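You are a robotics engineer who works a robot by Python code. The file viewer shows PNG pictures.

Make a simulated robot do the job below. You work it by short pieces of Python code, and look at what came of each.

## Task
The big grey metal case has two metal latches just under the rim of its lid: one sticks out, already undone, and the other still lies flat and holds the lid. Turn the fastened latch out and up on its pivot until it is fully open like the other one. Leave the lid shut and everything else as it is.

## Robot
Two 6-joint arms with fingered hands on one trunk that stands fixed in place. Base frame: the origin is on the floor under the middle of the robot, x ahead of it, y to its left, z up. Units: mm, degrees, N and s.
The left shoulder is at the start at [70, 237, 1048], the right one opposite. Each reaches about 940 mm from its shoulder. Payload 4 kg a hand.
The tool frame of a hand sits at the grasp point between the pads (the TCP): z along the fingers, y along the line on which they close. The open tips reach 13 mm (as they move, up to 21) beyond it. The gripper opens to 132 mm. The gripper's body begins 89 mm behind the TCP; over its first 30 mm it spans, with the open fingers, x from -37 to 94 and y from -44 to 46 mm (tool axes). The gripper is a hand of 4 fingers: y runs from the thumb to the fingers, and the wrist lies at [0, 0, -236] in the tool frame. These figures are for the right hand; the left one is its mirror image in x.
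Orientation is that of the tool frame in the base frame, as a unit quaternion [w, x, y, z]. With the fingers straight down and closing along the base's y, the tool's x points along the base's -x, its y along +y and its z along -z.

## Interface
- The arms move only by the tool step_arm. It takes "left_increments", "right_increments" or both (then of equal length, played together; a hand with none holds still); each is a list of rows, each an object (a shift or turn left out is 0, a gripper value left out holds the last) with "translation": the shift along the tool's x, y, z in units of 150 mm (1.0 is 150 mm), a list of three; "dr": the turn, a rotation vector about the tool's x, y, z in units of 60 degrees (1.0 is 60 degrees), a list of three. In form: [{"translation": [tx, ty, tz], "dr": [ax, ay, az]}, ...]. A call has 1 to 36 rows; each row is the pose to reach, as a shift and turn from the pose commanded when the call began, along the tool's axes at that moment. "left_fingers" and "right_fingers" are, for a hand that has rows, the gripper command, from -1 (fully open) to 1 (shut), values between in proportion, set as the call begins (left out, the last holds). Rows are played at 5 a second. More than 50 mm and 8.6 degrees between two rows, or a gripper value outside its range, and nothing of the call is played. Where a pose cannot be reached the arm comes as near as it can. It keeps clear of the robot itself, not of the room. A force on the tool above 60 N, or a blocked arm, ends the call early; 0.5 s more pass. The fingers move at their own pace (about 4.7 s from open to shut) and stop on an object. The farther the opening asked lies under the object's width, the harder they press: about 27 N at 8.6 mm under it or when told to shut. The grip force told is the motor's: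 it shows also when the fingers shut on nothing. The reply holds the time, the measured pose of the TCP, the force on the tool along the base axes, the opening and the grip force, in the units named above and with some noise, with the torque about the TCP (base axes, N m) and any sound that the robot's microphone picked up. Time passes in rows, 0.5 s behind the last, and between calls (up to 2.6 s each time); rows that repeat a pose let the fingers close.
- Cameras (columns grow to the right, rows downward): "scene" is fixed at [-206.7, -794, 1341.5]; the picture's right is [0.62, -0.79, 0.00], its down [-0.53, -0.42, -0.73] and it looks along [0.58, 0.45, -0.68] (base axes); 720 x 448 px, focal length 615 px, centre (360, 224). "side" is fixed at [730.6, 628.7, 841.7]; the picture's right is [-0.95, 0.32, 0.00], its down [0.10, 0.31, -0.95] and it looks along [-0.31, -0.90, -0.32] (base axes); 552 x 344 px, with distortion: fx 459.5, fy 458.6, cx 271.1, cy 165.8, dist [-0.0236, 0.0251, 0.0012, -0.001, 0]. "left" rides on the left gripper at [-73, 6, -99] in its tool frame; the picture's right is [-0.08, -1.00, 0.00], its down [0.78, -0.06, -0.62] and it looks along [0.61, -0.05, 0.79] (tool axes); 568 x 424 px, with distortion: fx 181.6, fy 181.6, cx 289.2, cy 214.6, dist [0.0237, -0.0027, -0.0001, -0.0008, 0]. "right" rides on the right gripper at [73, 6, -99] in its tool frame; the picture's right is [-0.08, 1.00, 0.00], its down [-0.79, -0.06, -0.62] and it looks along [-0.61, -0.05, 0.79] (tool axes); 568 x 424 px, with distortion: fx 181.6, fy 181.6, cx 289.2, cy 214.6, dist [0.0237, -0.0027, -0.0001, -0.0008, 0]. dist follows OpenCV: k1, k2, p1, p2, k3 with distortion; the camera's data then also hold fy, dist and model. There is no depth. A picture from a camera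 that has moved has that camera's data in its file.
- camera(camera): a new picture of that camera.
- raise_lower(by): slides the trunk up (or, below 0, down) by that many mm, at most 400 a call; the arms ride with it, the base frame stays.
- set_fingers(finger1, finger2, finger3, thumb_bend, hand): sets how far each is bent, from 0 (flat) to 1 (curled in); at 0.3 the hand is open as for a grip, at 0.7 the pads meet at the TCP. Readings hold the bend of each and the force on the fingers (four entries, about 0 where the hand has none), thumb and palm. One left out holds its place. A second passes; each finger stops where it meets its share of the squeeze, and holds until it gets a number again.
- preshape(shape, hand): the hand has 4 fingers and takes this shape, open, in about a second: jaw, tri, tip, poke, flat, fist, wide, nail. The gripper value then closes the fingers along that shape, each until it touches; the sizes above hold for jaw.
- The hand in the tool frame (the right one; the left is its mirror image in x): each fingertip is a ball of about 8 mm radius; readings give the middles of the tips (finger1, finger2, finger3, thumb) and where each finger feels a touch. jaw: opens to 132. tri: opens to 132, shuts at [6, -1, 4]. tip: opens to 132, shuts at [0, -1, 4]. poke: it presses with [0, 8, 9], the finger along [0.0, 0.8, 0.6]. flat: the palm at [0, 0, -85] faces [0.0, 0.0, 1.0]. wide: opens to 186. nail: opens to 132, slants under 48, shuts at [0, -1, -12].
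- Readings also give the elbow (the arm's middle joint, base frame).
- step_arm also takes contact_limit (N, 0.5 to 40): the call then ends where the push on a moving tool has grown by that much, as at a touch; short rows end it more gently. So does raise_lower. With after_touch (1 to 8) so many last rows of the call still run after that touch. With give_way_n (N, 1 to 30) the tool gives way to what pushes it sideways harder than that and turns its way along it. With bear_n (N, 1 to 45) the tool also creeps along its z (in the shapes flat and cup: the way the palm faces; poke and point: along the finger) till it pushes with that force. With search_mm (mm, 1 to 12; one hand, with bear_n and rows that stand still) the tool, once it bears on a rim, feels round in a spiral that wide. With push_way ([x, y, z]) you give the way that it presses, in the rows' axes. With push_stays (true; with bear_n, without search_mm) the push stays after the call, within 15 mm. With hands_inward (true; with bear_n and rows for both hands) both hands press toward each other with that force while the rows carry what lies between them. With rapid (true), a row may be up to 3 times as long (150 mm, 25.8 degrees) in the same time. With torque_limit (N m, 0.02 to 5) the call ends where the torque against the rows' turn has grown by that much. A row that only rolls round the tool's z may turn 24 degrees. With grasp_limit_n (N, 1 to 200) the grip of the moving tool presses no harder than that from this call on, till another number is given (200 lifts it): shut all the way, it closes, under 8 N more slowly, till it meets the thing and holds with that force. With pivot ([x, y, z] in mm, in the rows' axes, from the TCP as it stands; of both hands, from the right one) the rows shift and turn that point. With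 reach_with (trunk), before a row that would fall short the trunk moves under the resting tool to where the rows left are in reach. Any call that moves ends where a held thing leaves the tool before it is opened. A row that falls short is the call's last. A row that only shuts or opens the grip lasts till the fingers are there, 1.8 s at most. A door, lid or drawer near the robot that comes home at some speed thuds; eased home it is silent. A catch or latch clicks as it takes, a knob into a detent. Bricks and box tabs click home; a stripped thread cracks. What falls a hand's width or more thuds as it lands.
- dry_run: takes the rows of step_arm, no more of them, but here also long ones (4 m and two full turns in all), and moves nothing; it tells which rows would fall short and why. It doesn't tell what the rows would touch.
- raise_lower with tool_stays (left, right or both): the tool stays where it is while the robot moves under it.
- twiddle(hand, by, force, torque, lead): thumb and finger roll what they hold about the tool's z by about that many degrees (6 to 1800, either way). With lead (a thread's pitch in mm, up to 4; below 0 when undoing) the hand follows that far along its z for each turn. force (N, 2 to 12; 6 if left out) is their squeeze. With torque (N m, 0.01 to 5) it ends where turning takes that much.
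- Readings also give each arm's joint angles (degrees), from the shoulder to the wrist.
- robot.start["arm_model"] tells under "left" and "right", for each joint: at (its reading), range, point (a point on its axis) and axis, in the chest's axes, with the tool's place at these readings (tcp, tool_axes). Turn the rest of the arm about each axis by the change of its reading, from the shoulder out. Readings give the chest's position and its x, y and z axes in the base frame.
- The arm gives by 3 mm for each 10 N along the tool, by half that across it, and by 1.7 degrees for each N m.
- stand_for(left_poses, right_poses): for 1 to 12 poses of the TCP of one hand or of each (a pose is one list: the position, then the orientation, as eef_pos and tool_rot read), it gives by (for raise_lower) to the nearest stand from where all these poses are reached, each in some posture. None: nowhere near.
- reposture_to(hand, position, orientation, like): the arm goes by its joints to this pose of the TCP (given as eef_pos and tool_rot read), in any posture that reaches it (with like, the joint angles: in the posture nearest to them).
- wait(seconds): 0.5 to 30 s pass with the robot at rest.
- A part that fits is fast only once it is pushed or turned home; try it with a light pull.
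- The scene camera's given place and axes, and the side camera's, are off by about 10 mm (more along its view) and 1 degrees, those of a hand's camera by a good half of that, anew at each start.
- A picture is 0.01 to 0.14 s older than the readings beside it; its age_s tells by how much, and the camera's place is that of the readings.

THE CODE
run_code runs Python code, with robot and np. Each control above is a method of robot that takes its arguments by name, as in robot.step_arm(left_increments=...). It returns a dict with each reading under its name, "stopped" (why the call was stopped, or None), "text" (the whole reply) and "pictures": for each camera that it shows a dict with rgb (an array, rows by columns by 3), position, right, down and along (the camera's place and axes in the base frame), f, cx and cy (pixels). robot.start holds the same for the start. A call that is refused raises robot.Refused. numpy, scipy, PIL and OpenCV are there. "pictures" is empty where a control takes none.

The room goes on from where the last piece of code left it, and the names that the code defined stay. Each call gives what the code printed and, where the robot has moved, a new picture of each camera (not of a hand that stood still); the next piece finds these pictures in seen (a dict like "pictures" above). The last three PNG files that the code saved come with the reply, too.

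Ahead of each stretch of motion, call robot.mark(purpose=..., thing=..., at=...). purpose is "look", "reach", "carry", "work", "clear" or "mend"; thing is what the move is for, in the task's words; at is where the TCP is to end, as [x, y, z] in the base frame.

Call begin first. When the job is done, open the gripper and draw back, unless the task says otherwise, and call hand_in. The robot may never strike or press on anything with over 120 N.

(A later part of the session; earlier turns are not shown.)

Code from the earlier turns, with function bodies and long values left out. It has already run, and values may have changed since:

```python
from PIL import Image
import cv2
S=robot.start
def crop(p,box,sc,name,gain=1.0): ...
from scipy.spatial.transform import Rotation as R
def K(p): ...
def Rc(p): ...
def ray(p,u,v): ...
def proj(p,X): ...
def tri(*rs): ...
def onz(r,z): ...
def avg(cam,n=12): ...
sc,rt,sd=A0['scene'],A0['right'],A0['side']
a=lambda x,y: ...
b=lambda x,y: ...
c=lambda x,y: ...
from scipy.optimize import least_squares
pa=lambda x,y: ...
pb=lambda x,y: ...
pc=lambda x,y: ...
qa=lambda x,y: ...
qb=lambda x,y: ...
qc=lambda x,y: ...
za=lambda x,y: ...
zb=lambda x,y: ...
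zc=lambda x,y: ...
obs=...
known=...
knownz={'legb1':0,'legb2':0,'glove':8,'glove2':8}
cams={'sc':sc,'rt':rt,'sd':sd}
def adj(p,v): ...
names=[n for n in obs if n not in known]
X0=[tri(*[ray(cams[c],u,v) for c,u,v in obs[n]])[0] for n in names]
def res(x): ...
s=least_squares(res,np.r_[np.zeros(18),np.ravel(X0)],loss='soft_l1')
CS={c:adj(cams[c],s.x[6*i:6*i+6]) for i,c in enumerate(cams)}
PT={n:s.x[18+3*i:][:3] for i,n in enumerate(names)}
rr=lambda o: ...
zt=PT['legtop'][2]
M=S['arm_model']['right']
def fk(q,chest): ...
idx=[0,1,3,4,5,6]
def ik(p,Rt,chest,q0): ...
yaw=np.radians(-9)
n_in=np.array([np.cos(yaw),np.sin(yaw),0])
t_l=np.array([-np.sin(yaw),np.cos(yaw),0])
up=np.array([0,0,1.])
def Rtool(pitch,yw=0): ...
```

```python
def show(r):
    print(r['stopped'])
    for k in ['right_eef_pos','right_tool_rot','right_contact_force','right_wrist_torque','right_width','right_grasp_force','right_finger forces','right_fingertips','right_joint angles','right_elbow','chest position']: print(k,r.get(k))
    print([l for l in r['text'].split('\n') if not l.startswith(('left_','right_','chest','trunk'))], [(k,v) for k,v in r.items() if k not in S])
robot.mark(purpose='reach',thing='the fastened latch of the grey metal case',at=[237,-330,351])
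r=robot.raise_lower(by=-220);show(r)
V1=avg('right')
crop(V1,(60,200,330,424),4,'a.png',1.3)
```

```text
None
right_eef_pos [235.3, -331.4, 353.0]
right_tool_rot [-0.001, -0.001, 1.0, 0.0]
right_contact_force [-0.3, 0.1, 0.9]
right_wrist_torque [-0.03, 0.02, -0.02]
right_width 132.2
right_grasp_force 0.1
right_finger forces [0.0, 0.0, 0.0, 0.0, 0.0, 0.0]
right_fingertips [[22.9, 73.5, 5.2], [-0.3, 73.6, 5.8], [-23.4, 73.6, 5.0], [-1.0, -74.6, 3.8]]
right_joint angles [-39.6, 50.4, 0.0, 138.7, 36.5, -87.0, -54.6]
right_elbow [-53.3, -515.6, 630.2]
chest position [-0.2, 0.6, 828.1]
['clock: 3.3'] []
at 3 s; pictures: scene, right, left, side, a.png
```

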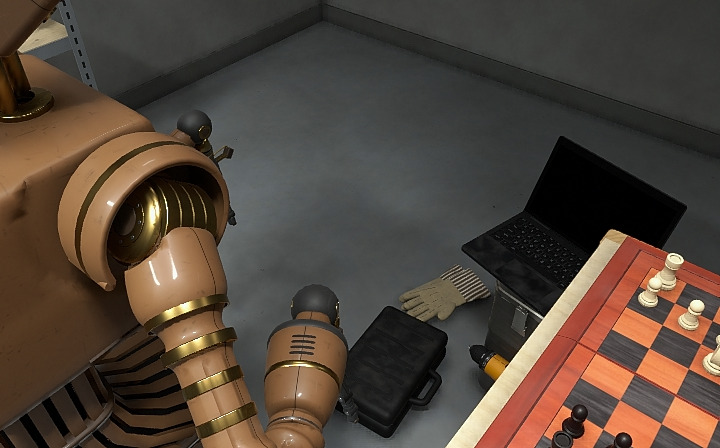

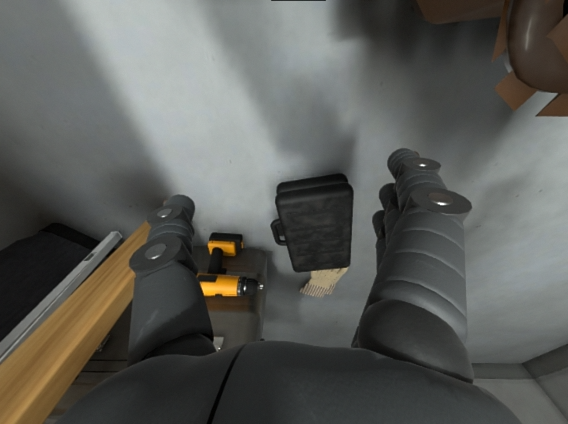

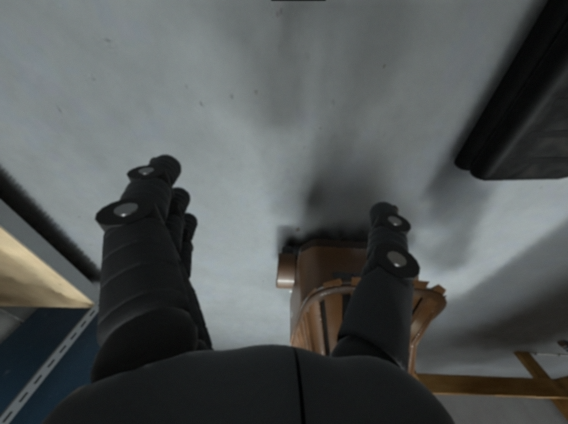

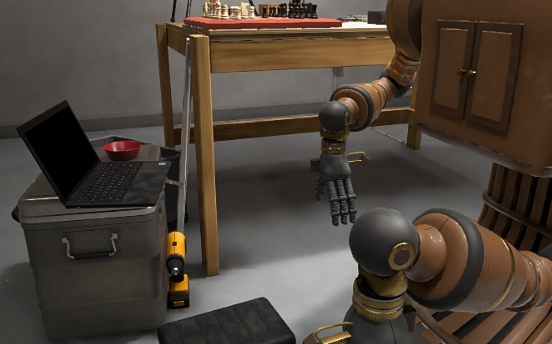

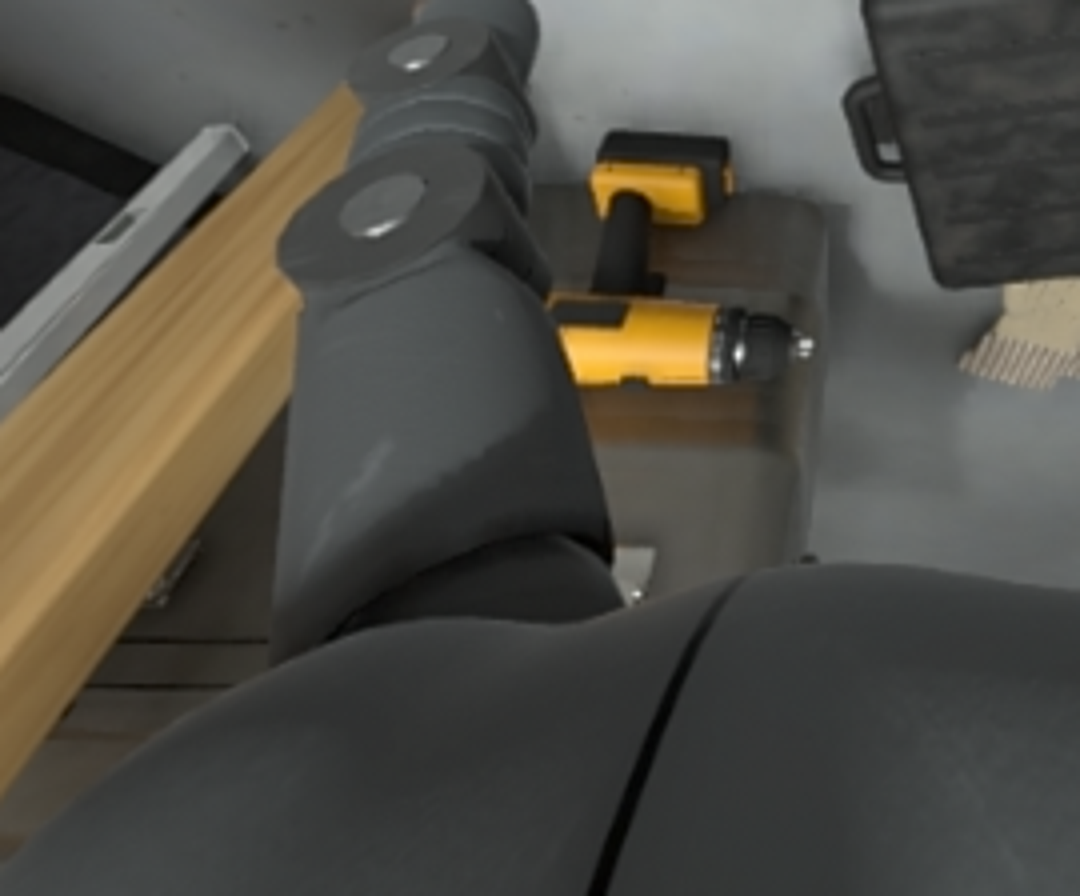

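```python
from scipy.spatial.transform import Slerp
def Rq(q): return R.from_quat([q[1],q[2],q[3],q[0]]).as_matrix()
cur_p=np.array(r['right_eef_pos']);cur_R=Rq(r['right_tool_rot'])
def rows(poses):
    return [{'translation':(cur_R.T@(np.array(p)-cur_p)/150).tolist(),'dr':(np.degrees(R.from_matrix(cur_R.T@Rm).as_rotvec())/60).tolist()} for p,Rm in poses]
def path(p1,R1,n,via=None,ease=True):
    sl=Slerp([0,1],R.from_matrix([cur_R,R1]));out=[];p1=np.array(p1,float)
    v=(cur_p+p1)/2 if via is None else np.array(via,float)
    for i in range(1,n+1):
        s=i/n
        if ease: s=0.35*s+0.65*(3*s*s-2*s**3)
        s=min(s,1)
        out.append(((1-s)**2*cur_p+2*s*(1-s)*v+s*s*p1,sl(s).as_matrix()))
    return out
def go(poses,**k):
    global cur_p,cur_R,r
    r=robot.step_arm(right_increments=rows(poses),**k)
    if r['stopped']: cur_p=np.array(r['right_eef_pos']);cur_R=Rq(r['right_tool_rot'])
    else: cur_p,cur_R=np.array(poses[-1][0]),poses[-1][1]
    show(r);return r
ps=path([570,-525,345],Rtool(35),16,via=[420,-470,360])
q=r['right_joint angles'];ch=np.array(r['chest position'])
for p,Rm in ps:
    q,e=ik(p,Rm,ch,q);pts=fk(q,ch)[2];print(p.round(0),q.round(0),round(e,1),pts[3].round(0),pts[5].round(0))
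print(robot.dry_run(right_increments=rows(ps))['text'])
print(tri(ray(V1,60+655/4-.5,200+548/4-.5),rr(zb(468,252)),rr(za(343,632))))
```

```text
[ 246. -339.  353.] [-40.  54.   0. 138.  38. -83. -52.] 0.0 [ -40. -528.  648.] [ 240. -339.  590.]
[ 262. -351.  354.] [-40.  59.   0. 137.  39. -78. -50.] 0.0 [ -25. -544.  668.] [ 246. -349.  590.]
[ 281. -365.  354.] [-41.  65.   0. 135.  39. -72. -47.] 0.0 [  -8. -560.  692.] [ 253. -362.  589.]
[ 304. -381.  355.] [-42.  70.   0. 133.  39. -65. -43.] 0.0 [  10. -572.  715.] [ 262. -377.  587.]
[ 329. -398.  355.] [-42.  73.   0. 130.  38. -59. -41.] 0.0 [  24. -579.  731.] [ 271. -392.  584.]
[ 356. -415.  355.] [-41.  74.   0. 127.  36. -54. -40.] 0.0 [  29. -581.  734.] [ 281. -408.  579.]
[ 383. -433.  355.] [-39.  72.   0. 123.  35. -51. -42.] 0.0 [  25. -577.  722.] [ 292. -423.  573.]
[ 411. -449.  354.] [-35.  68.   0. 120.  33. -49. -45.] 0.0 [  18. -569.  701.] [ 303. -437.  564.]
[ 439. -465.  354.] [-32.  64.   0. 116.  31. -46. -49.] 0.0 [  13. -558.  677.] [ 314. -449.  554.]
[ 465. -478.  353.] [-28.  59.   0. 112.  29. -43. -53.] 0.0 [  12. -545.  653.] [ 326. -461.  543.]
[ 490. -491.  351.] [-24.  55.   0. 108.  28. -40. -56.] 0.0 [  14. -531.  630.] [ 337. -470.  531.]
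[ 512. -501.  350.] [-21.  52.   0. 104.  26. -37. -59.] 0.0 [  20. -518.  610.] [ 348. -478.  518.]
[ 532. -510.  348.] [-18.  49.   0. 100.  25. -34. -62.] 0.0 [  27. -505.  594.] [ 358. -484.  506.]
[ 548. -517.  347.] [-15.  46.   0.  97.  24. -31. -64.] 0.0 [  34. -495.  581.] [ 367. -489.  496.]
[ 561. -522.  346.] [-13.  44.   0.  94.  24. -28. -66.] 0.0 [  41. -486.  571.] [ 374. -493.  487.]
[ 570. -525.  345.] [-12.  43.   0.  92.  24. -26. -67.] 0.0 [  47. -480.  565.] [ 379. -495.  481.]
every row is in reach
right fingertips at the last pose, as now bent (base frame): [[573.0, -451.0, 322.0], [586.0, -453.0, 341.0], [599.0, -455.0, 360.0], [562.0, -600.0, 342.0]]
(array([ 643.15, -518.4 ,  286.91]), [1.0, 0.8, 0.4])
at 3 s; pictures: scene, side
```

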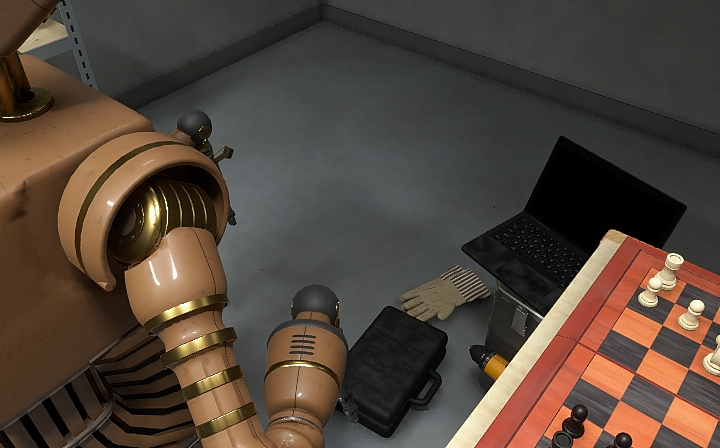

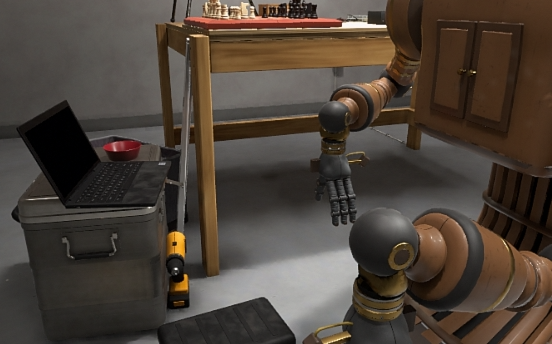

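```python
ps=path([570,-525,345],Rtool(35),16,via=[440,-375,320])
q=r['right_joint angles'];ch=np.array(r['chest position'])
for p,Rm in ps:
    q,e=ik(p,Rm,ch,q);pts=fk(q,ch)[2];print(p.round(0),q.round(0),round(e,1),pts[3].round(0),pts[5].round(0))
print(robot.dry_run(right_increments=rows(ps))['text'])
```

```text
[ 247. -334.  351.] [-39.  50.   0. 138.  36. -86. -55.] 0.0 [ -49. -511.  629.] [ 241. -334.  587.]
[ 264. -338.  349.] [-37.  49.   0. 136.  35. -85. -56.] 0.0 [ -46. -507.  623.] [ 248. -337.  584.]
[ 286. -344.  346.] [-35.  48.   0. 135.  33. -83. -57.] 0.0 [ -43. -504.  616.] [ 258. -342.  580.]
[ 310. -352.  343.] [-33.  47.   0. 132.  32. -80. -58.] 0.0 [ -38. -500.  609.] [ 268. -348.  575.]
[ 337. -361.  340.] [-31.  47.   0. 130.  30. -77. -59.] 0.0 [ -32. -497.  603.] [ 279. -356.  569.]
[ 365. -373.  337.] [-29.  46.   0. 127.  29. -72. -60.] 0.0 [ -25. -495.  597.] [ 290. -365.  561.]
[ 393. -386.  336.] [-28.  46.   0. 124.  28. -68. -61.] 0.0 [ -18. -493.  592.] [ 302. -376.  553.]
[ 421. -402.  334.] [-26.  45.   0. 120.  26. -63. -61.] 0.0 [ -11. -492.  588.] [ 313. -389.  544.]
[ 448. -418.  334.] [-24.  45.   0. 116.  25. -57. -62.] 0.0 [  -4. -490.  585.] [ 324. -403.  535.]
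[ 474. -436.  335.] [-22.  45.   0. 112.  24. -52. -62.] 0.0 [   4. -489.  581.] [ 335. -418.  525.]
[ 497. -454.  336.] [-20.  45.   0. 108.  23. -46. -63.] 0.0 [  12. -488.  578.] [ 345. -434.  515.]
[ 518. -472.  338.] [-18.  44.   0. 104.  23. -41. -63.] 0.0 [  20. -486.  574.] [ 354. -449.  506.]
[ 536. -489.  340.] [-16.  44.   0. 100.  23. -36. -64.] 0.0 [  28. -484.  571.] [ 362. -463.  497.]
[ 551. -504.  342.] [-14.  44.   0.  97.  23. -32. -65.] 0.0 [  35. -483.  569.] [ 369. -476.  490.]
[ 562. -516.  344.] [-13.  43.   0.  94.  23. -29. -66.] 0.0 [  42. -481.  567.] [ 375. -487.  484.]
[ 570. -525.  345.] [-12.  43.   0.  92.  24. -26. -67.] 0.0 [  47. -480.  565.] [ 379. -495.  481.]
every row is in reach
right fingertips at the last pose, as now bent (base frame): [[573.0, -451.0, 322.0], [586.0, -453.0, 341.0], [599.0, -455.0, 360.0], [562.0, -600.0, 342.0]]
at 3 s; pictures: scene, side
```

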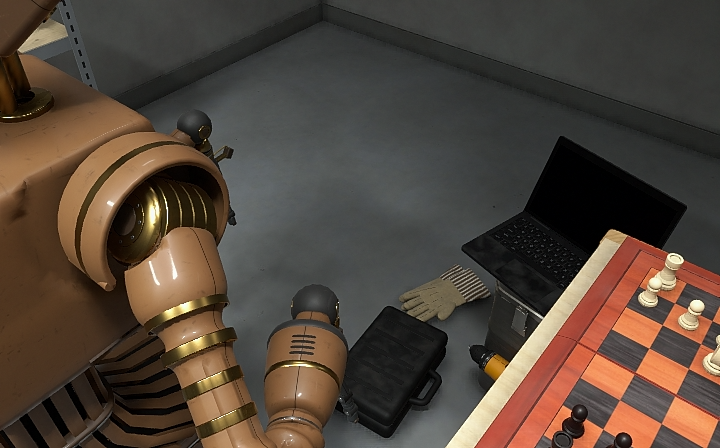

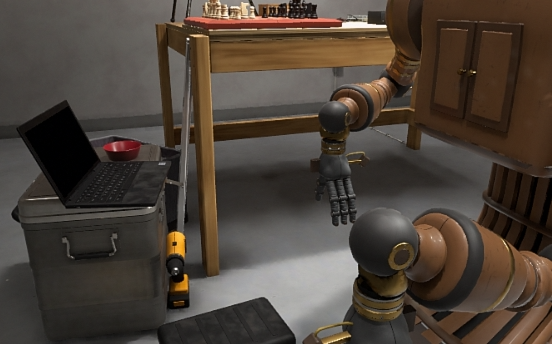

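```python
tgt=[562,-498,342]
robot.mark(purpose='reach',thing='the fastened latch of the grey metal case',at=tgt)
r=robot.preshape(shape='tip',hand='right')
r=go(path(tgt,Rtool(35),14,via=[440,-375,325]),right_fingers=-0.1)
V2=avg('right')
def rot180(p,box,sc,name,gain=1.2):
    im=Image.fromarray(np.clip((p['rgb']/255.)**(1/gain)*255,0,255).astype(np.uint8)).crop(box)
    im=im.resize((int(im.width*sc),int(im.height*sc)),Image.BICUBIC).rotate(180); im.save(name)
    return lambda x,y:(box[2]-x/sc-.5,box[3]-y/sc-.5)
rot180(V2,(0,0,568,424),2.2,'a.png')
```

```text
None
right_eef_pos [562.0, -498.6, 339.8]
right_tool_rot [0.461, 0.07, 0.884, -0.034]
right_contact_force [-0.4, -0.4, 0.5]
right_wrist_torque [-0.01, 0.01, 0.01]
right_width 74.1
right_grasp_force 0.1
right_finger forces [0.0, 0.1, 0.0, 0.1, 0.1, 0.0]
right_fingertips [[23.3, 103.2, -13.3], [-0.1, 43.8, 5.1], [-23.3, 103.3, -12.9], [-0.5, -46.5, 4.0]]
right_joint angles [-13.2, 40.2, 0.0, 95.3, 17.8, -28.1, -63.2]
right_elbow [38.7, -468.8, 554.0]
chest position [-0.2, 0.6, 828.0]
['clock: 7.5', "right joints allow a turn about the tool's z of: [230.0, -110.0]"] [("right joints allow a turn about the tool's z of", [230.0, -110.0])]
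at 7 s; pictures: scene, right, side, a.png
```

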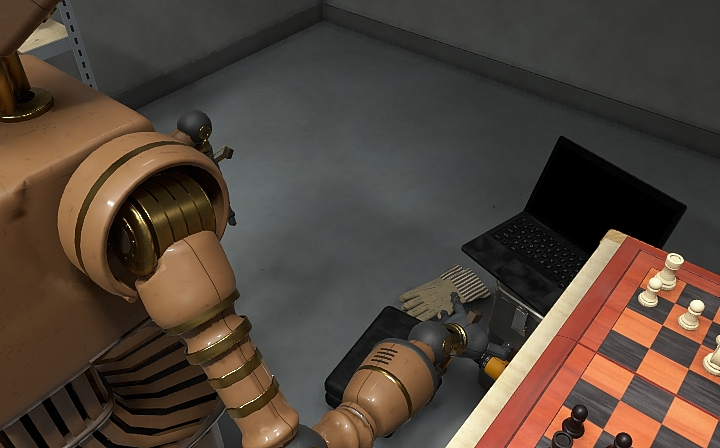

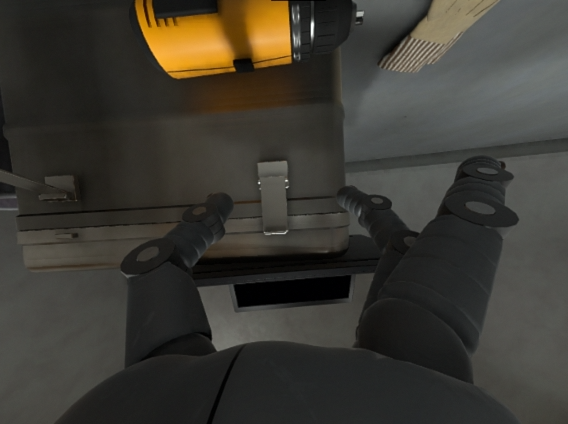

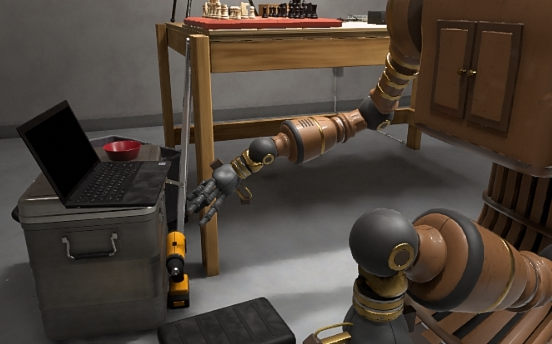

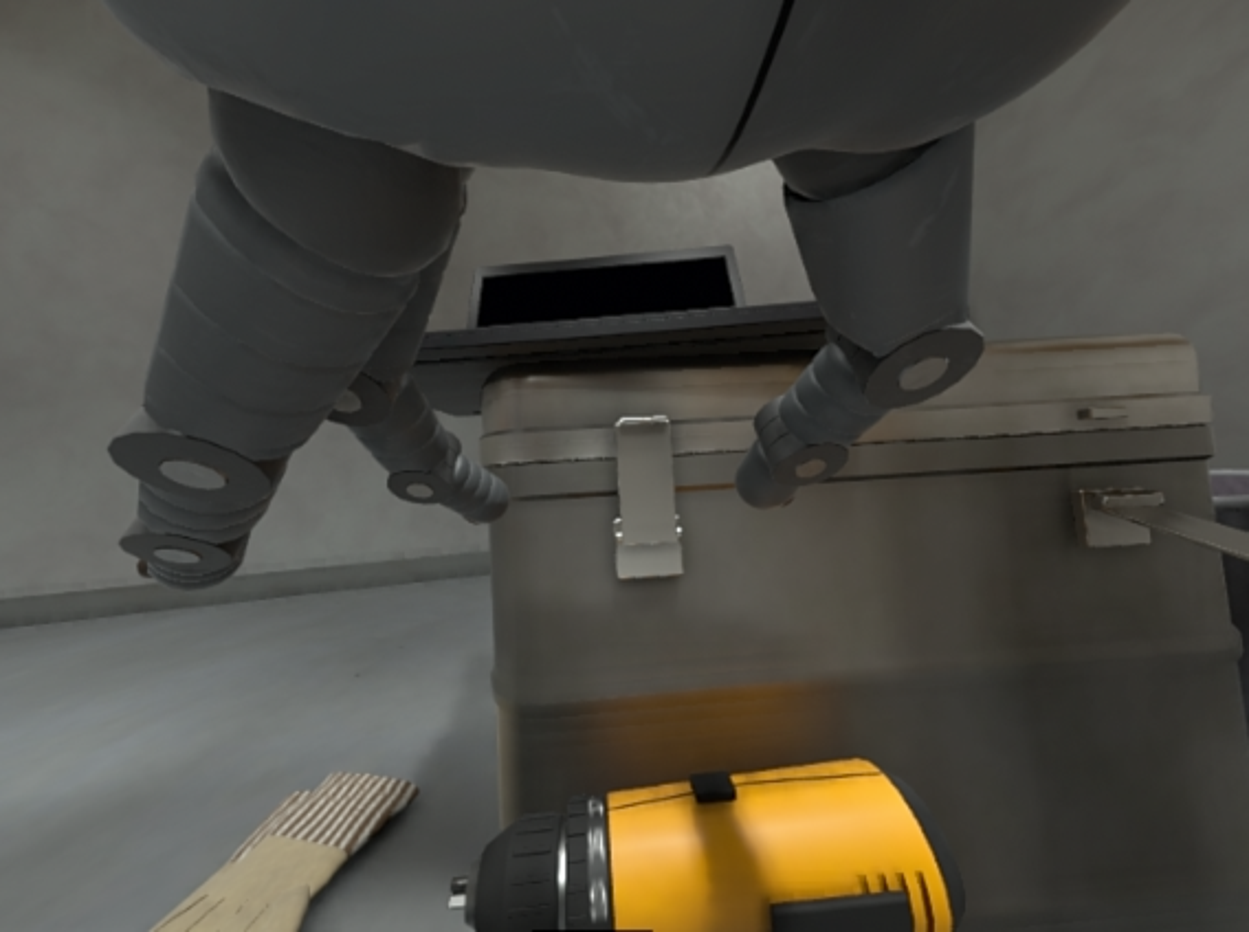

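```python
m1=rot180(V2,(240,150,310,250),10,'a.png',1.3)
m2=rot180(V2,(0,155,100,250),10,'b.png',1.6)
print({a:b for a,b in V2.items() if a!='rgb'})
```

```text
{'position': array([ 444.6, -472.7,  336.7]), 'right': array([0.2 , 0.98, 0.07]), 'down': array([-0.07, -0.05,  1.  ]), 'along': array([ 0.98, -0.2 ,  0.05]), 'f': 181.6, 'cx': 289.2, 'cy': 214.6, 'fy': 181.6, 'dist': array([ 0.02, -0.  , -0.  , -0.  ,  0.  ]), 'model': 'radial', 'age_s': 0.025}
at 7 s; pictures: a.png, b.png
```

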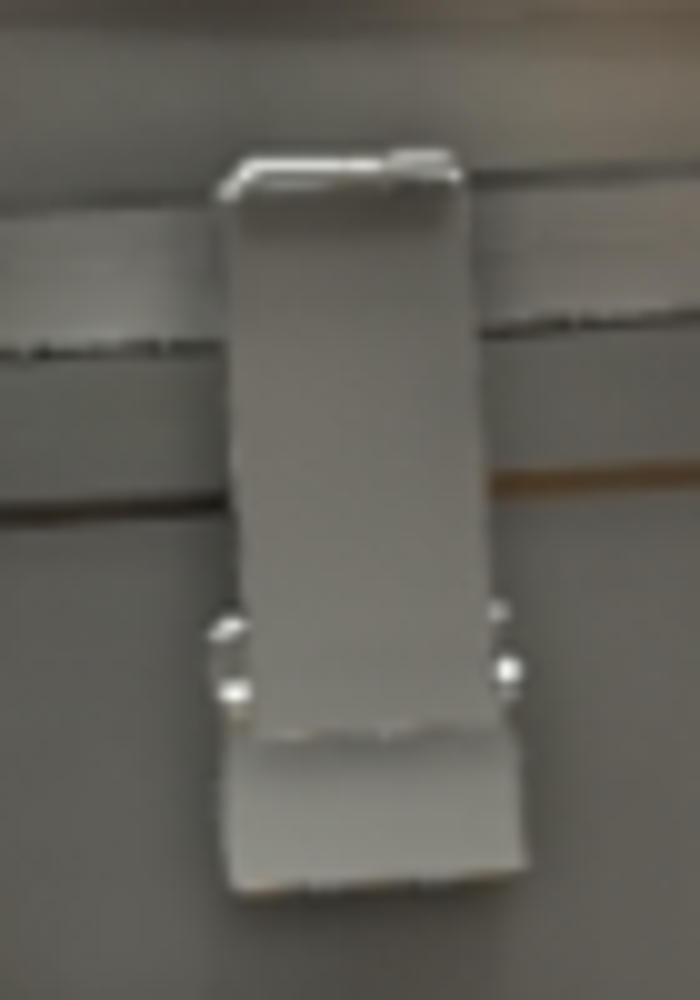

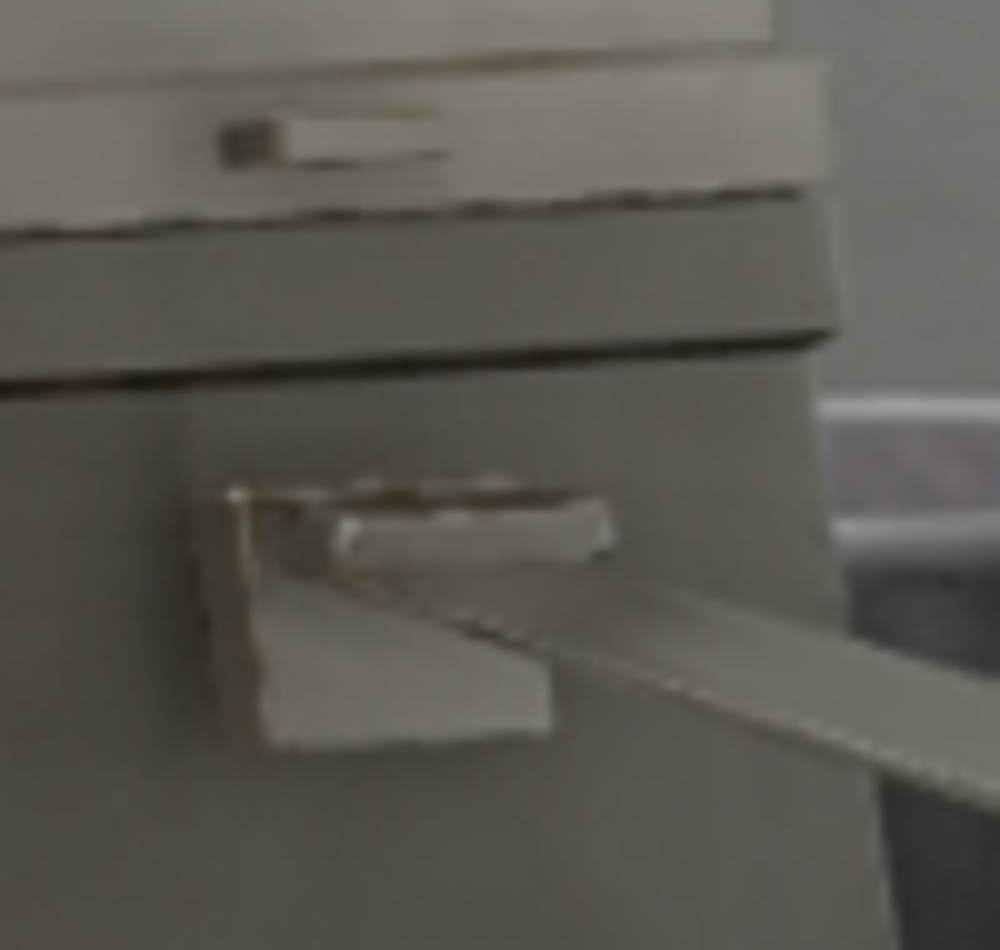

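```python
pose2=(np.array(r['right_eef_pos']),Rq(r['right_tool_rot']));tips2=np.array(r['right_fingertips'])
def overlay(p,box,sc,name,pts=(),circ=(),gain=1.3,flip=True):
    im=Image.fromarray(np.clip((p['rgb']/255.)**(1/gain)*255,0,255).astype(np.uint8)).crop(box)
    im=np.array(im.resize((int(im.width*sc),int(im.height*sc)),Image.BICUBIC))
    f=lambda X:tuple(int(round(a)) for a in (proj(p,X)[0]+.5-box[:2])*sc)
    for X in pts: cv2.drawMarker(im,f(X),(255,0,0),cv2.MARKER_CROSS,9,1)
    for X,rad in circ:
        d=X-p['position'];d=d/np.linalg.norm(d);e1=np.cross(d,[0,0,1]);e1/=np.linalg.norm(e1);e2=np.cross(d,e1)
        cv2.polylines(im,[np.array([f(X+rad*(np.cos(t)*e1+np.sin(t)*e2)) for t in np.linspace(0,6.283,40)])],True,(0,255,0),1)
    im=Image.fromarray(im)
    (im.rotate(180) if flip else im).save(name)
    return (lambda x,y:(box[2]-x/sc-.5,box[3]-y/sc-.5)) if flip else (lambda x,y:(box[0]+x/sc-.5,box[1]+y/sc-.5))
m3=overlay(V2,(180,150,400,260),6,'a.png',circ=[(pose2[0]+pose2[1]@t,8) for t in tips2])
sd2=avg('side');sc2=avg('scene')
def with_rgb(p,q): d=dict(p);d['rgb']=q['rgb'];return d
overlay(with_rgb(CS['sd'],sd2),(140,140,280,250),8,'b.png',circ=[(pose2[0]+pose2[1]@t,8) for t in tips2],pts=[pose2[0]+pose2[1]@[0,0,-236]],flip=False)
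v2=lambda uv:ray(V2,*uv)
print('brk bl',tri(v2(m1(230,892)),rr(zb(468,252)),rr(za(343,632)),rr(zc(293,785))))
print('brk br',tri(v2(m1(528,868)),rr(zb(340,241)),rr(za(487,742))))
print('top l',tri(v2(m1(225,185)),rr(zb(388,488)),rr(za(397,420))))
print('top r',tri(v2(m1(465,172)),rr(zb(275,474)),rr(za(530,482))))
print('pin l',tri(v2(m1(228,680)),rr(zb(435,305))))
print('pin r',tri(v2(m1(508,665)),rr(zb(318,305)),rr(za(487,665))))
print('open pin l',tri(v2(m2(345,538)),rr(zc(395,360))))
```

```text
brk bl (array([ 640.76, -516.98,  289.92]), [5.0, 1.3, 2.3, 3.1])
brk br (array([ 638.24, -550.88,  286.07]), [5.2, 2.9, 2.4])
top l (array([ 633.  , -519.14,  363.98]), [3.8, 1.7, 3.0])
top r (array([ 632.21, -546.42,  363.35]), [4.4, 3.3, 2.1])
pin l (array([ 629.93, -515.21,  313.49]), [4.0, 4.0])
pin r (array([ 634.26, -548.66,  310.06]), [4.9, 3.7, 1.2])
open pin l (array([ 587.  , -735.39,  313.98]), [1.9, 1.9])
at 7 s; pictures: a.png, b.png
```

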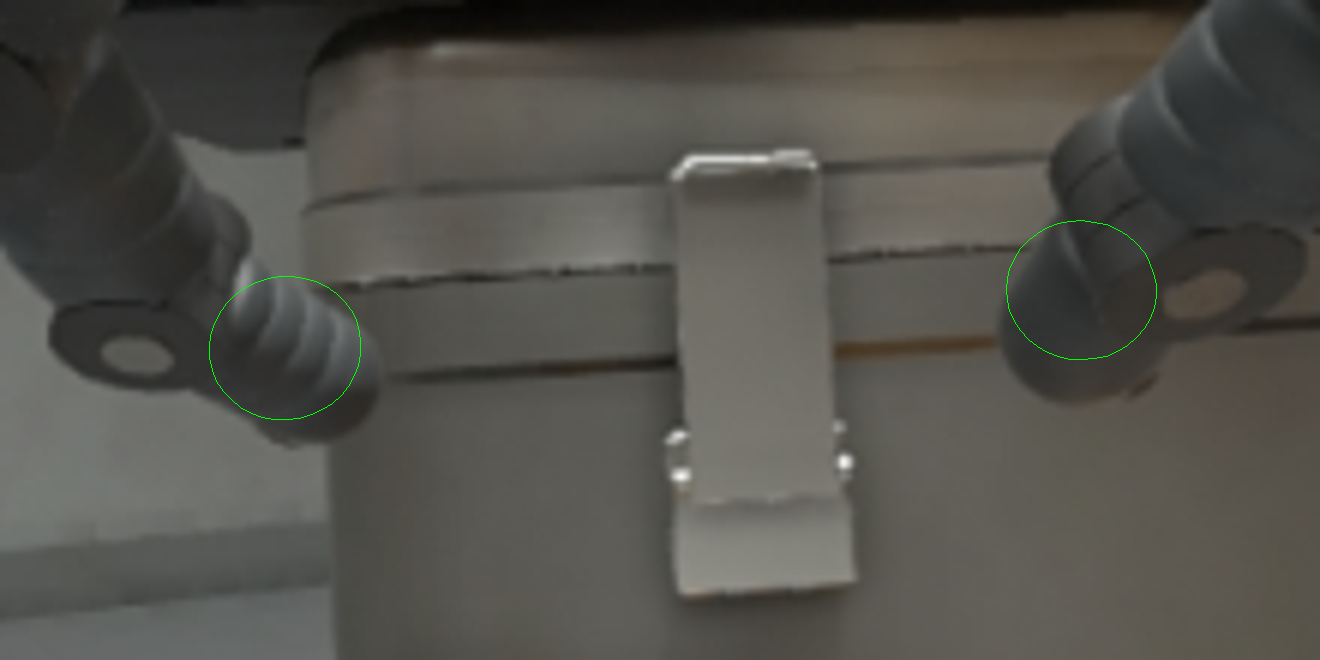

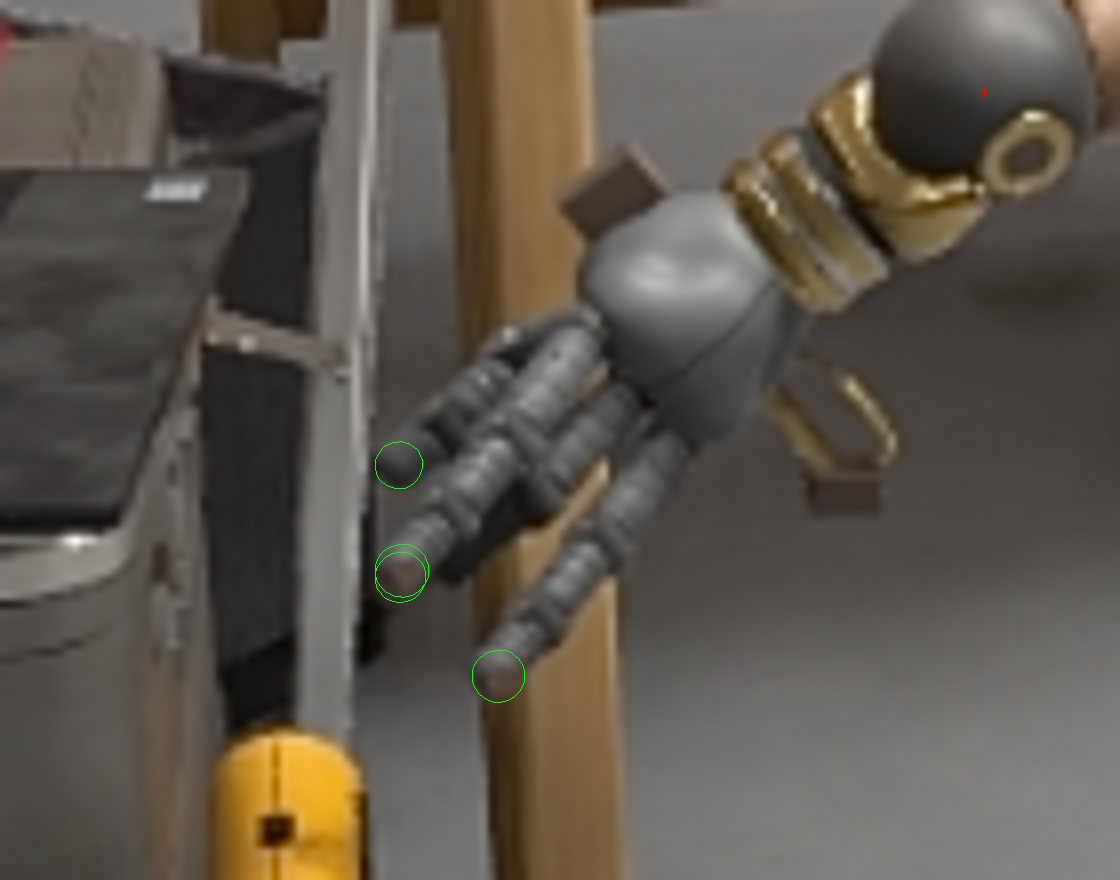

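```python
pose0=(np.array(S['right_eef_pos']),Rq(S['right_tool_rot']))
def adjh(p,v):
    C=Rc(p);q=dict(p);q['position']=p['position']+C@v[:3]
    C2=C@R.from_rotvec(np.radians(v[3:])).as_matrix()
    q['right'],q['down'],q['along']=C2.T;return q
H={'rt':rt,'v1':V1,'v2':V2}
w=lambda uv:('v2',)+tuple(uv)
mf=lambda x,y:(568-x/2.2-.5,424-y/2.2-.5)
u1=lambda x,y:('v1',60+x/4-.5,200+y/4-.5)
s2=lambda x,y:('sd',140+x/8-.5,140+y/8-.5)
O={k:list(v) for k,v in obs.items() if k!='hinge'}
O['LbL']+=[w(m1(230,892)),u1(655,548)];O['LbR']+=[w(m1(528,868))]
O['LtL']+=[w(m1(225,185))];O['LtR']+=[w(m1(465,172))]
O['drill']+=[w(mf(452,892)),u1(808,346)]
O['glove']+=[w(mf(418,787)),u1(958,364)];O['bcorner']+=[u1(938,286)]
O['pinL']=[w(m1(228,680)),zb(435,305)];O['pinR']=[w(m1(508,665)),zb(318,305),za(487,665)]
O['opin']=[w(m2(345,538)),zc(395,360)]
KN=dict(known)
for n,i,o in [('t2f',1,[w(m3(305,370))]),('t2t',3,[w(m3(1080,325)),s2(398,463)]),('t21',0,[s2(499,677)]),('t23',2,[s2(402,572)])]:
    O[n]=o;KN[n]=pose2[0]+pose2[1]@tips2[i]
O['wr2']=[s2(984,88)];KN['wr2']=pose2[0]+pose2[1]@[0,0,-236]
def bundle(O,KN,H,verbose=True):
    names=[n for n in O if n not in KN];nh=len(H);k0=18+6*nh
    def mk(x):
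        cs={'sc':adj(sc,x[:6]),'sd':adj(sd,x[6:12])}
        for i,h in enumerate(H): cs[h]=adjh(H[h],x[12:18]+x[18+6*i:24+6*i])
        return cs
    c0=mk(np.zeros(k0))
    X0=[tri(*[ray(c0[c],u,v) for c,u,v in O[n]])[0] for n in names]
    sig=np.array([10,10,10,.7,.7,.7]*2+[4,4,4,.5,.5,.5]+[.6,.6,.6,.12,.12,.12]*nh)
    def res(x):
        cs=mk(x);rs=list(x[:k0]/sig)
        for n in O:
            X=np.array(KN[n],float) if n in KN else x[k0+3*names.index(n):][:3]
            for c,u,v in O[n]: rs+=list((proj(cs[c],X)[0]-[u,v])/(2 if (n in KN and c in H) else 0.6))
            if n in knownz:rs.append((X[2]-knownz[n])/4)
        return np.array(rs)
    s=least_squares(res,np.r_[np.zeros(k0),np.ravel(X0)],loss='soft_l1')
    cs=mk(s.x);PT={n:s.x[k0+3*i:][:3] for i,n in enumerate(names)}
    print(s.x[:k0].reshape(-1,6))
    for n in O:
        X=PT.get(n,KN.get(n))
        if verbose:print(n,X,np.ravel([proj(cs[c],X)[0]-[u,v] for c,u,v in O[n]]).round(1))
    return cs,PT,s.x[12:18]
CS,PT,mount=bundle(O,KN,H)
```

```text
[[-13.16   6.08  -9.46   0.81  -1.19   0.64]
 [ -3.57  -3.93  -0.1    0.55  -0.23  -0.35]
 [  0.06   4.07  -2.14   0.24   0.21  -0.32]
 [ -0.06   0.01   0.03  -0.01  -0.     0.06]
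 [  0.04   0.09  -0.02  -0.03   0.02  -0.02]
 [  0.02  -0.03  -0.05   0.05  -0.    -0.06]]
LbL [ 641.88 -512.13  290.93] [ 0.2  0.4 -0.3 -0.4  0.   1.4  0.2  0.5  0.1 -0. ]
LbR [ 636.84 -545.31  290.59] [-0.1 -0.2  0.1 -0.  -0.1 -0. ]
LtL [ 631.92 -514.32  367.44] [ 0.  -0.6 -0.5 -0.9  0.  -0. ]
LtR [ 631.51 -541.33  367.86] [-0.2  0.2 -0.3  0.7  0.  -0.1]
lap [ 665.61 -356.19  415.5 ] [-0.4  0.4 -0.   0.1 -0.5 -0.3]
scrTL [ 923.83 -422.43  598.33] [ 0. -0.  0.  0.]
scrTR [ 847.3  -709.2   599.03] [-0.1  0.1 -0.1 -0.1]
drill [ 623.74 -433.99  181.15] [ 0.1 -0.3 -0.   0.6  0.7  0.6 -0.1 -0.1 -0.1  0.7]
legb1 [ 463.52 -661.17    1.22] [ 0.1 -0.4 -0.3 -0. ]
legb2 [ 502.62 -663.02    2.93] [ 0.1 -1.  -0.4 -0. ]
legtop [ 502.53 -657.41  756.58] [ 0.2 -0.4  0.8  1. ]
rook [ 393.96 -753.36  842.45] [-0.1  0.2 -0.6 -0.7]
bcorner [ 685.98 -345.55   91.26] [ 0.1 -0.  -0.1  0.5  0.2  0.1  0.1 -0.2]
bcorner2 [ 400.05 -373.76   92.35] [-0.1  0.1 -0.3  1.8  0.4  0.2]
glove [ 941.57 -335.23   15.87] [ 0.1 -0.5  0.3 -0.3 -0.3 -0.4  0.  -0. ]
glove2 [ 988.76 -188.27    7.69] [-0.   0.1  0.1  0.3]
f3 [260, -257, 566] [-0.3  0.2]
f2 [236.7, -257, 566] [-0.1 -0.1]
f1 [213.7, -257, 566] [-0.1 -0.2]
lf1 [482.5, 311, 567] [-0.  -1.3]
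lf2 [459.4, 311, 567] [0.1 0.3]
lf3 [436.3, 311, 567] [-0.1 -0.1]
lth [459.6, 161.6, 568] [-0.2  1. ]
wr [236.7, -330.5, 807.3] [ 1.  -0.1]
pinL [ 635.64 -512.34  314.33] [-0.1  0.   0.4 -0. ]
pinR [ 633.44 -543.16  313.77] [ 0.   0.1  0.5 -0.2  0.2  0.3]
opin [ 586.16 -734.06  316.82] [ 0.  -0.1  0.1 -0.4]
t2f [ 572.98 -455.98  337.16] [ 1.1 -0.7]
t2t [ 558.31 -545.08  337.71] [ 0.4  0.4  0.1 -0. ]
t21 [ 554.06 -392.84  328.77] [-0.1 -0.4]
t23 [ 580.74 -397.1   366.75] [ 0.  -0.5]
wr2 [ 370.78 -469.18  474.95] [0.  0.4]
at 7 s; pictures: none, as the robot has not moved
```

```python
c2=CS['v2'];v2=lambda uv:ray(c2,*uv);rr=lambda o:ray(CS[o[0]],o[1],o[2])
# rim upper edge height & heading
def onplane(rr_,p,n):o,d=rr_;return o+d*((p-o)@n)/(d@n)
print('rim top (start view) z=365',onz(rr(zb(0,508)),365),onz(rr(zb(490,526)),365))
print('lid/body seam (start view) z=350',onz(rr(zb(30,440)),350),onz(rr(zb(580,466)),350))
print('seam v1',onz(rr(u1(100,686)),350),onz(rr(u1(230,687)),350))
print('seam scene',onz(rr(za(235,297)),350),onz(rr(za(330,360)),350),onz(rr(za(640,578)),350))
print('base',onz(rr(pb(600,327)),0),onz(rr(pb(790,338)),0),onz(rr(u1(540,184)),0),onz(rr(u1(790,197)),0))
org=(PT['pinL']+PT['pinR'])/2
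loc=lambda X:np.array([(X-org)@n_in,(X-org)@t_l,X[2]])
for n in ['LbL','LbR','LtL','LtR','pinL','pinR','opin']:print(n,loc(PT[n]))
for nm,uv in [('rimtop',m1(200,198)),('seam',m1(200,345)),('rimlow',m1(200,505)),('rimtop',m2(400,78)),('seam',m2(400,213)),('rimlow',m2(400,366)),('brk far bl',m2(268,748)),('brk far br',m2(550,730)),('brk far wall',m2(222,735)),('brk far tl',m2(238,495)),('brk far tl wall',m2(195,495)),('opinL',m2(345,538)),('opinR',m2(605,525)),('catch front l',m2(285,140)),('catch front r',m2(445,135)),('catch root',m2(222,143))]:
    print(nm,[loc(onplane(v2(uv),org+d*n_in,n_in)) for d in (-10,0,10)])
```

```text
rim top (start view) z=365 [ 640.93 -613.03  365.  ] [ 658.68 -494.07  365.  ]
lid/body seam (start view) z=350 [ 635.06 -608.98  350.  ] [ 657.35 -473.39  350.  ]
seam v1 [ 615.48 -766.78  350.  ] [ 626.58 -708.06  350.  ]
seam scene [ 654.16 -470.73  350.  ] [ 651.35 -492.85  350.  ] [ 639.83 -563.65  350.  ]
base [ 624.29 -768.06    0.  ] [ 665.43 -484.79    0.  ] [ 637.17 -702.71    0.  ] [ 670.9  -480.58    0.  ]
LbL [  4.81  16.57 290.93]
LbR [  5.02 -16.98 290.59]
LtL [ -4.69  12.86 367.44]
LtR [ -0.87 -13.89 367.86]
pinL [ -1.33  15.4  314.33]
pinR [  1.33 -15.4  313.77]
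opin [ -15.51 -211.34  316.82]
rimtop [array([-10.  ,  15.86, 365.48]), array([ -0. ,  15.4, 366.8]), array([ 10.  ,  14.94, 368.12])]
seam [array([-10.  ,  16.77, 350.13]), array([ -0.  ,  16.36, 350.63]), array([ 10.  ,  15.95, 351.14])]
rimlow [array([-10.  ,  17.76, 333.56]), array([ -0.  ,  17.4 , 333.18]), array([ 10.  ,  17.04, 332.81])]
rimtop [array([ -10.  , -230.38,  364.57]), array([  -0.  , -243.9 ,  365.84]), array([  10.  , -257.41,  367.11])]
seam [array([ -10.  , -228.63,  350.14]), array([  -0.  , -242.06,  350.65]), array([  10.  , -255.48,  351.15])]
rimlow [array([ -10.  , -226.62,  333.92]), array([   0.  , -239.93,  333.57]), array([  10.  , -253.25,  333.21])]
brk far bl [array([ -10.  , -207.58,  294.87]), array([  -0.  , -219.89,  292.45]), array([  10.  , -232.19,  290.02])]
brk far br [array([ -10.  , -237.47,  295.  ]), array([   0.  , -251.37,  292.59]), array([  10.  , -265.26,  290.17])]
brk far wall [array([ -10.  , -202.92,  296.49]), array([  -0.  , -214.98,  294.16]), array([  10.  , -227.04,  291.82])]
brk far tl [array([ -10.  , -207.75,  321.34]), array([  -0.  , -220.07,  320.32]), array([  10.  , -232.39,  319.3 ])]
brk far tl wall [array([ -10.  , -203.2 ,  321.61]), array([  -0.  , -215.28,  320.6 ]), array([  10.  , -227.35,  319.59])]
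opinL [array([ -10.  , -218.5 ,  316.19]), array([   0.  , -231.39,  314.9 ]), array([  10.  , -244.27,  313.6 ])]
opinR [array([ -10.  , -246.18,  315.96]), array([   0.  , -260.54,  314.66]), array([  10.  , -274.89,  313.35])]
catch front l [array([ -10.  , -217.29,  358.63]), array([   0.  , -230.11,  359.59]), array([  10.  , -242.93,  360.54])]
catch front r [array([ -10.  , -234.46,  358.19]), array([  -0.  , -248.19,  359.13]), array([  10.  , -261.93,  360.06])]
catch root [array([ -10.  , -210.52,  358.7 ]), array([  -0.  , -222.98,  359.65]), array([  10.  , -235.44,  360.61])]
at 7 s; pictures: none, as the robot has not moved
```

```python
del O['opin']
CS,PT,mount=bundle(O,KN,H,False)
c2=CS['v2']
org=(PT['pinL']+PT['pinR'])/2;print(org)
for n in ['LbL','LbR','LtL','LtR','pinL','pinR']:print(n,loc(PT[n]))
e=[loc(onplane(v2(m2(*uv)),org-231.5*t_l,t_l)) for uv in [(345,538),(380,598),(680,690),(995,800)]];print(e)
print('angle',np.degrees(np.arctan2(-(e[3]-e[1])[0],(e[3]-e[1])[2])))
print([loc(onplane(rr(zc(*uv)),org-231.5*t_l,t_l)) for uv in [(347,355),(395,362),(525,402)]])
W=lambda n,t,z:np.array([org[0],org[1],0])+n*n_in+t*t_l+z*up
RT=Rtool(35);tipc=np.array([-.3,-1.3,4.5])
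tcp_for=lambda n,t,z:W(n,t,z)-RT@tipc
cur_p=cur_p+np.array([0,-.3,-1.8])
tgt=tcp_for(-16,0,356)
robot.mark(purpose='reach',thing='the fastened latch of the grey metal case',at=tgt.tolist())
r=go(path(tgt,RT,6,via=tcp_for(-42,0,352)),right_fingers=0.27)
V3=avg('right');sd3=avg('side');sc3=avg('scene')
pose3=(np.array(r['right_eef_pos']),Rq(r['right_tool_rot']));tips3=np.array(r['right_fingertips'])
print([loc(pose3[0]+pose3[1]@t) for t in tips3])
m4=overlay(adjh(V3,mount),(215,100,365,240),7,'a.png',circ=[(pose3[0]+pose3[1]@t,8) for t in tips3],pts=[PT[n] for n in ['LbL','LbR','LtL','LtR','pinL','pinR']])
overlay(with_rgb(CS['sc'],sc3),(470,270,560,360),10,'b.png',circ=[(pose3[0]+pose3[1]@t,8) for t in tips3],flip=False,gain=1.6)
```

```text
[[-12.88   6.57  -9.2    0.78  -1.17   0.64]
 [ -3.47  -3.89  -0.04   0.57  -0.21  -0.35]
 [  0.1    4.32  -2.44   0.28   0.19  -0.36]
 [ -0.05   0.     0.03  -0.     0.     0.07]
 [  0.03   0.07  -0.02  -0.02   0.01  -0.01]
 [  0.02  -0.    -0.06   0.04  -0.    -0.08]]
[ 634.35 -527.8   314.2 ]
LbL [  4.96  16.58 290.99]
LbR [  5.   -17.01 290.74]
LtL [ -4.69  12.92 367.62]
LtR [ -0.91 -13.84 368.06]
pinL [ -1.3   15.41 314.47]
pinR [  1.3  -15.41 313.94]
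[array([  -0.16, -231.5 ,  315.29]), array([  -2.5 , -231.5 ,  308.85]), array([ -24.09, -231.5 ,  301.85]), array([ -42.05, -231.5 ,  294.82])]
angle 109.53058756256209
[array([  -0.44, -231.5 ,  309.88]), array([ -13.71, -231.5 ,  306.79]), array([ -49.52, -231.5 ,  291.8 ])]
None
right_eef_pos [615.6, -524.4, 359.3]
right_tool_rot [0.461, 0.071, 0.884, -0.034]
right_contact_force [-0.3, 0.4, -0.7]
right_wrist_torque [0.01, 0.02, -0.02]
right_width 46.2
right_grasp_force 0.2
right_finger forces [0.1, 0.0, 0.0, 0.0, 0.1, 0.1]
right_fingertips [[22.5, 101.3, -11.1], [0.5, 31.3, 6.0], [-23.0, 101.6, -10.9], [-0.1, -33.2, 3.8]]
right_joint angles [-2.9, 39.3, 0.0, 87.2, 27.9, -30.6, -75.8]
right_elbow [88.0, -462.7, 549.1]
chest position [-0.1, 0.6, 828.0]
['clock: 9.1', "right joints allow a turn about the tool's z of: [240.0, -90.0]"] [("right joints allow a turn about the tool's z of", [240.0, -90.0])]
[array([-40.99, 101.8 , 347.76]), array([-14.41,  31.74, 355.62]), array([-14.77, 101.89, 384.94]), array([-15.89, -32.76, 357.03])]
at 9 s; pictures: scene, right, side, a.png, b.png
```

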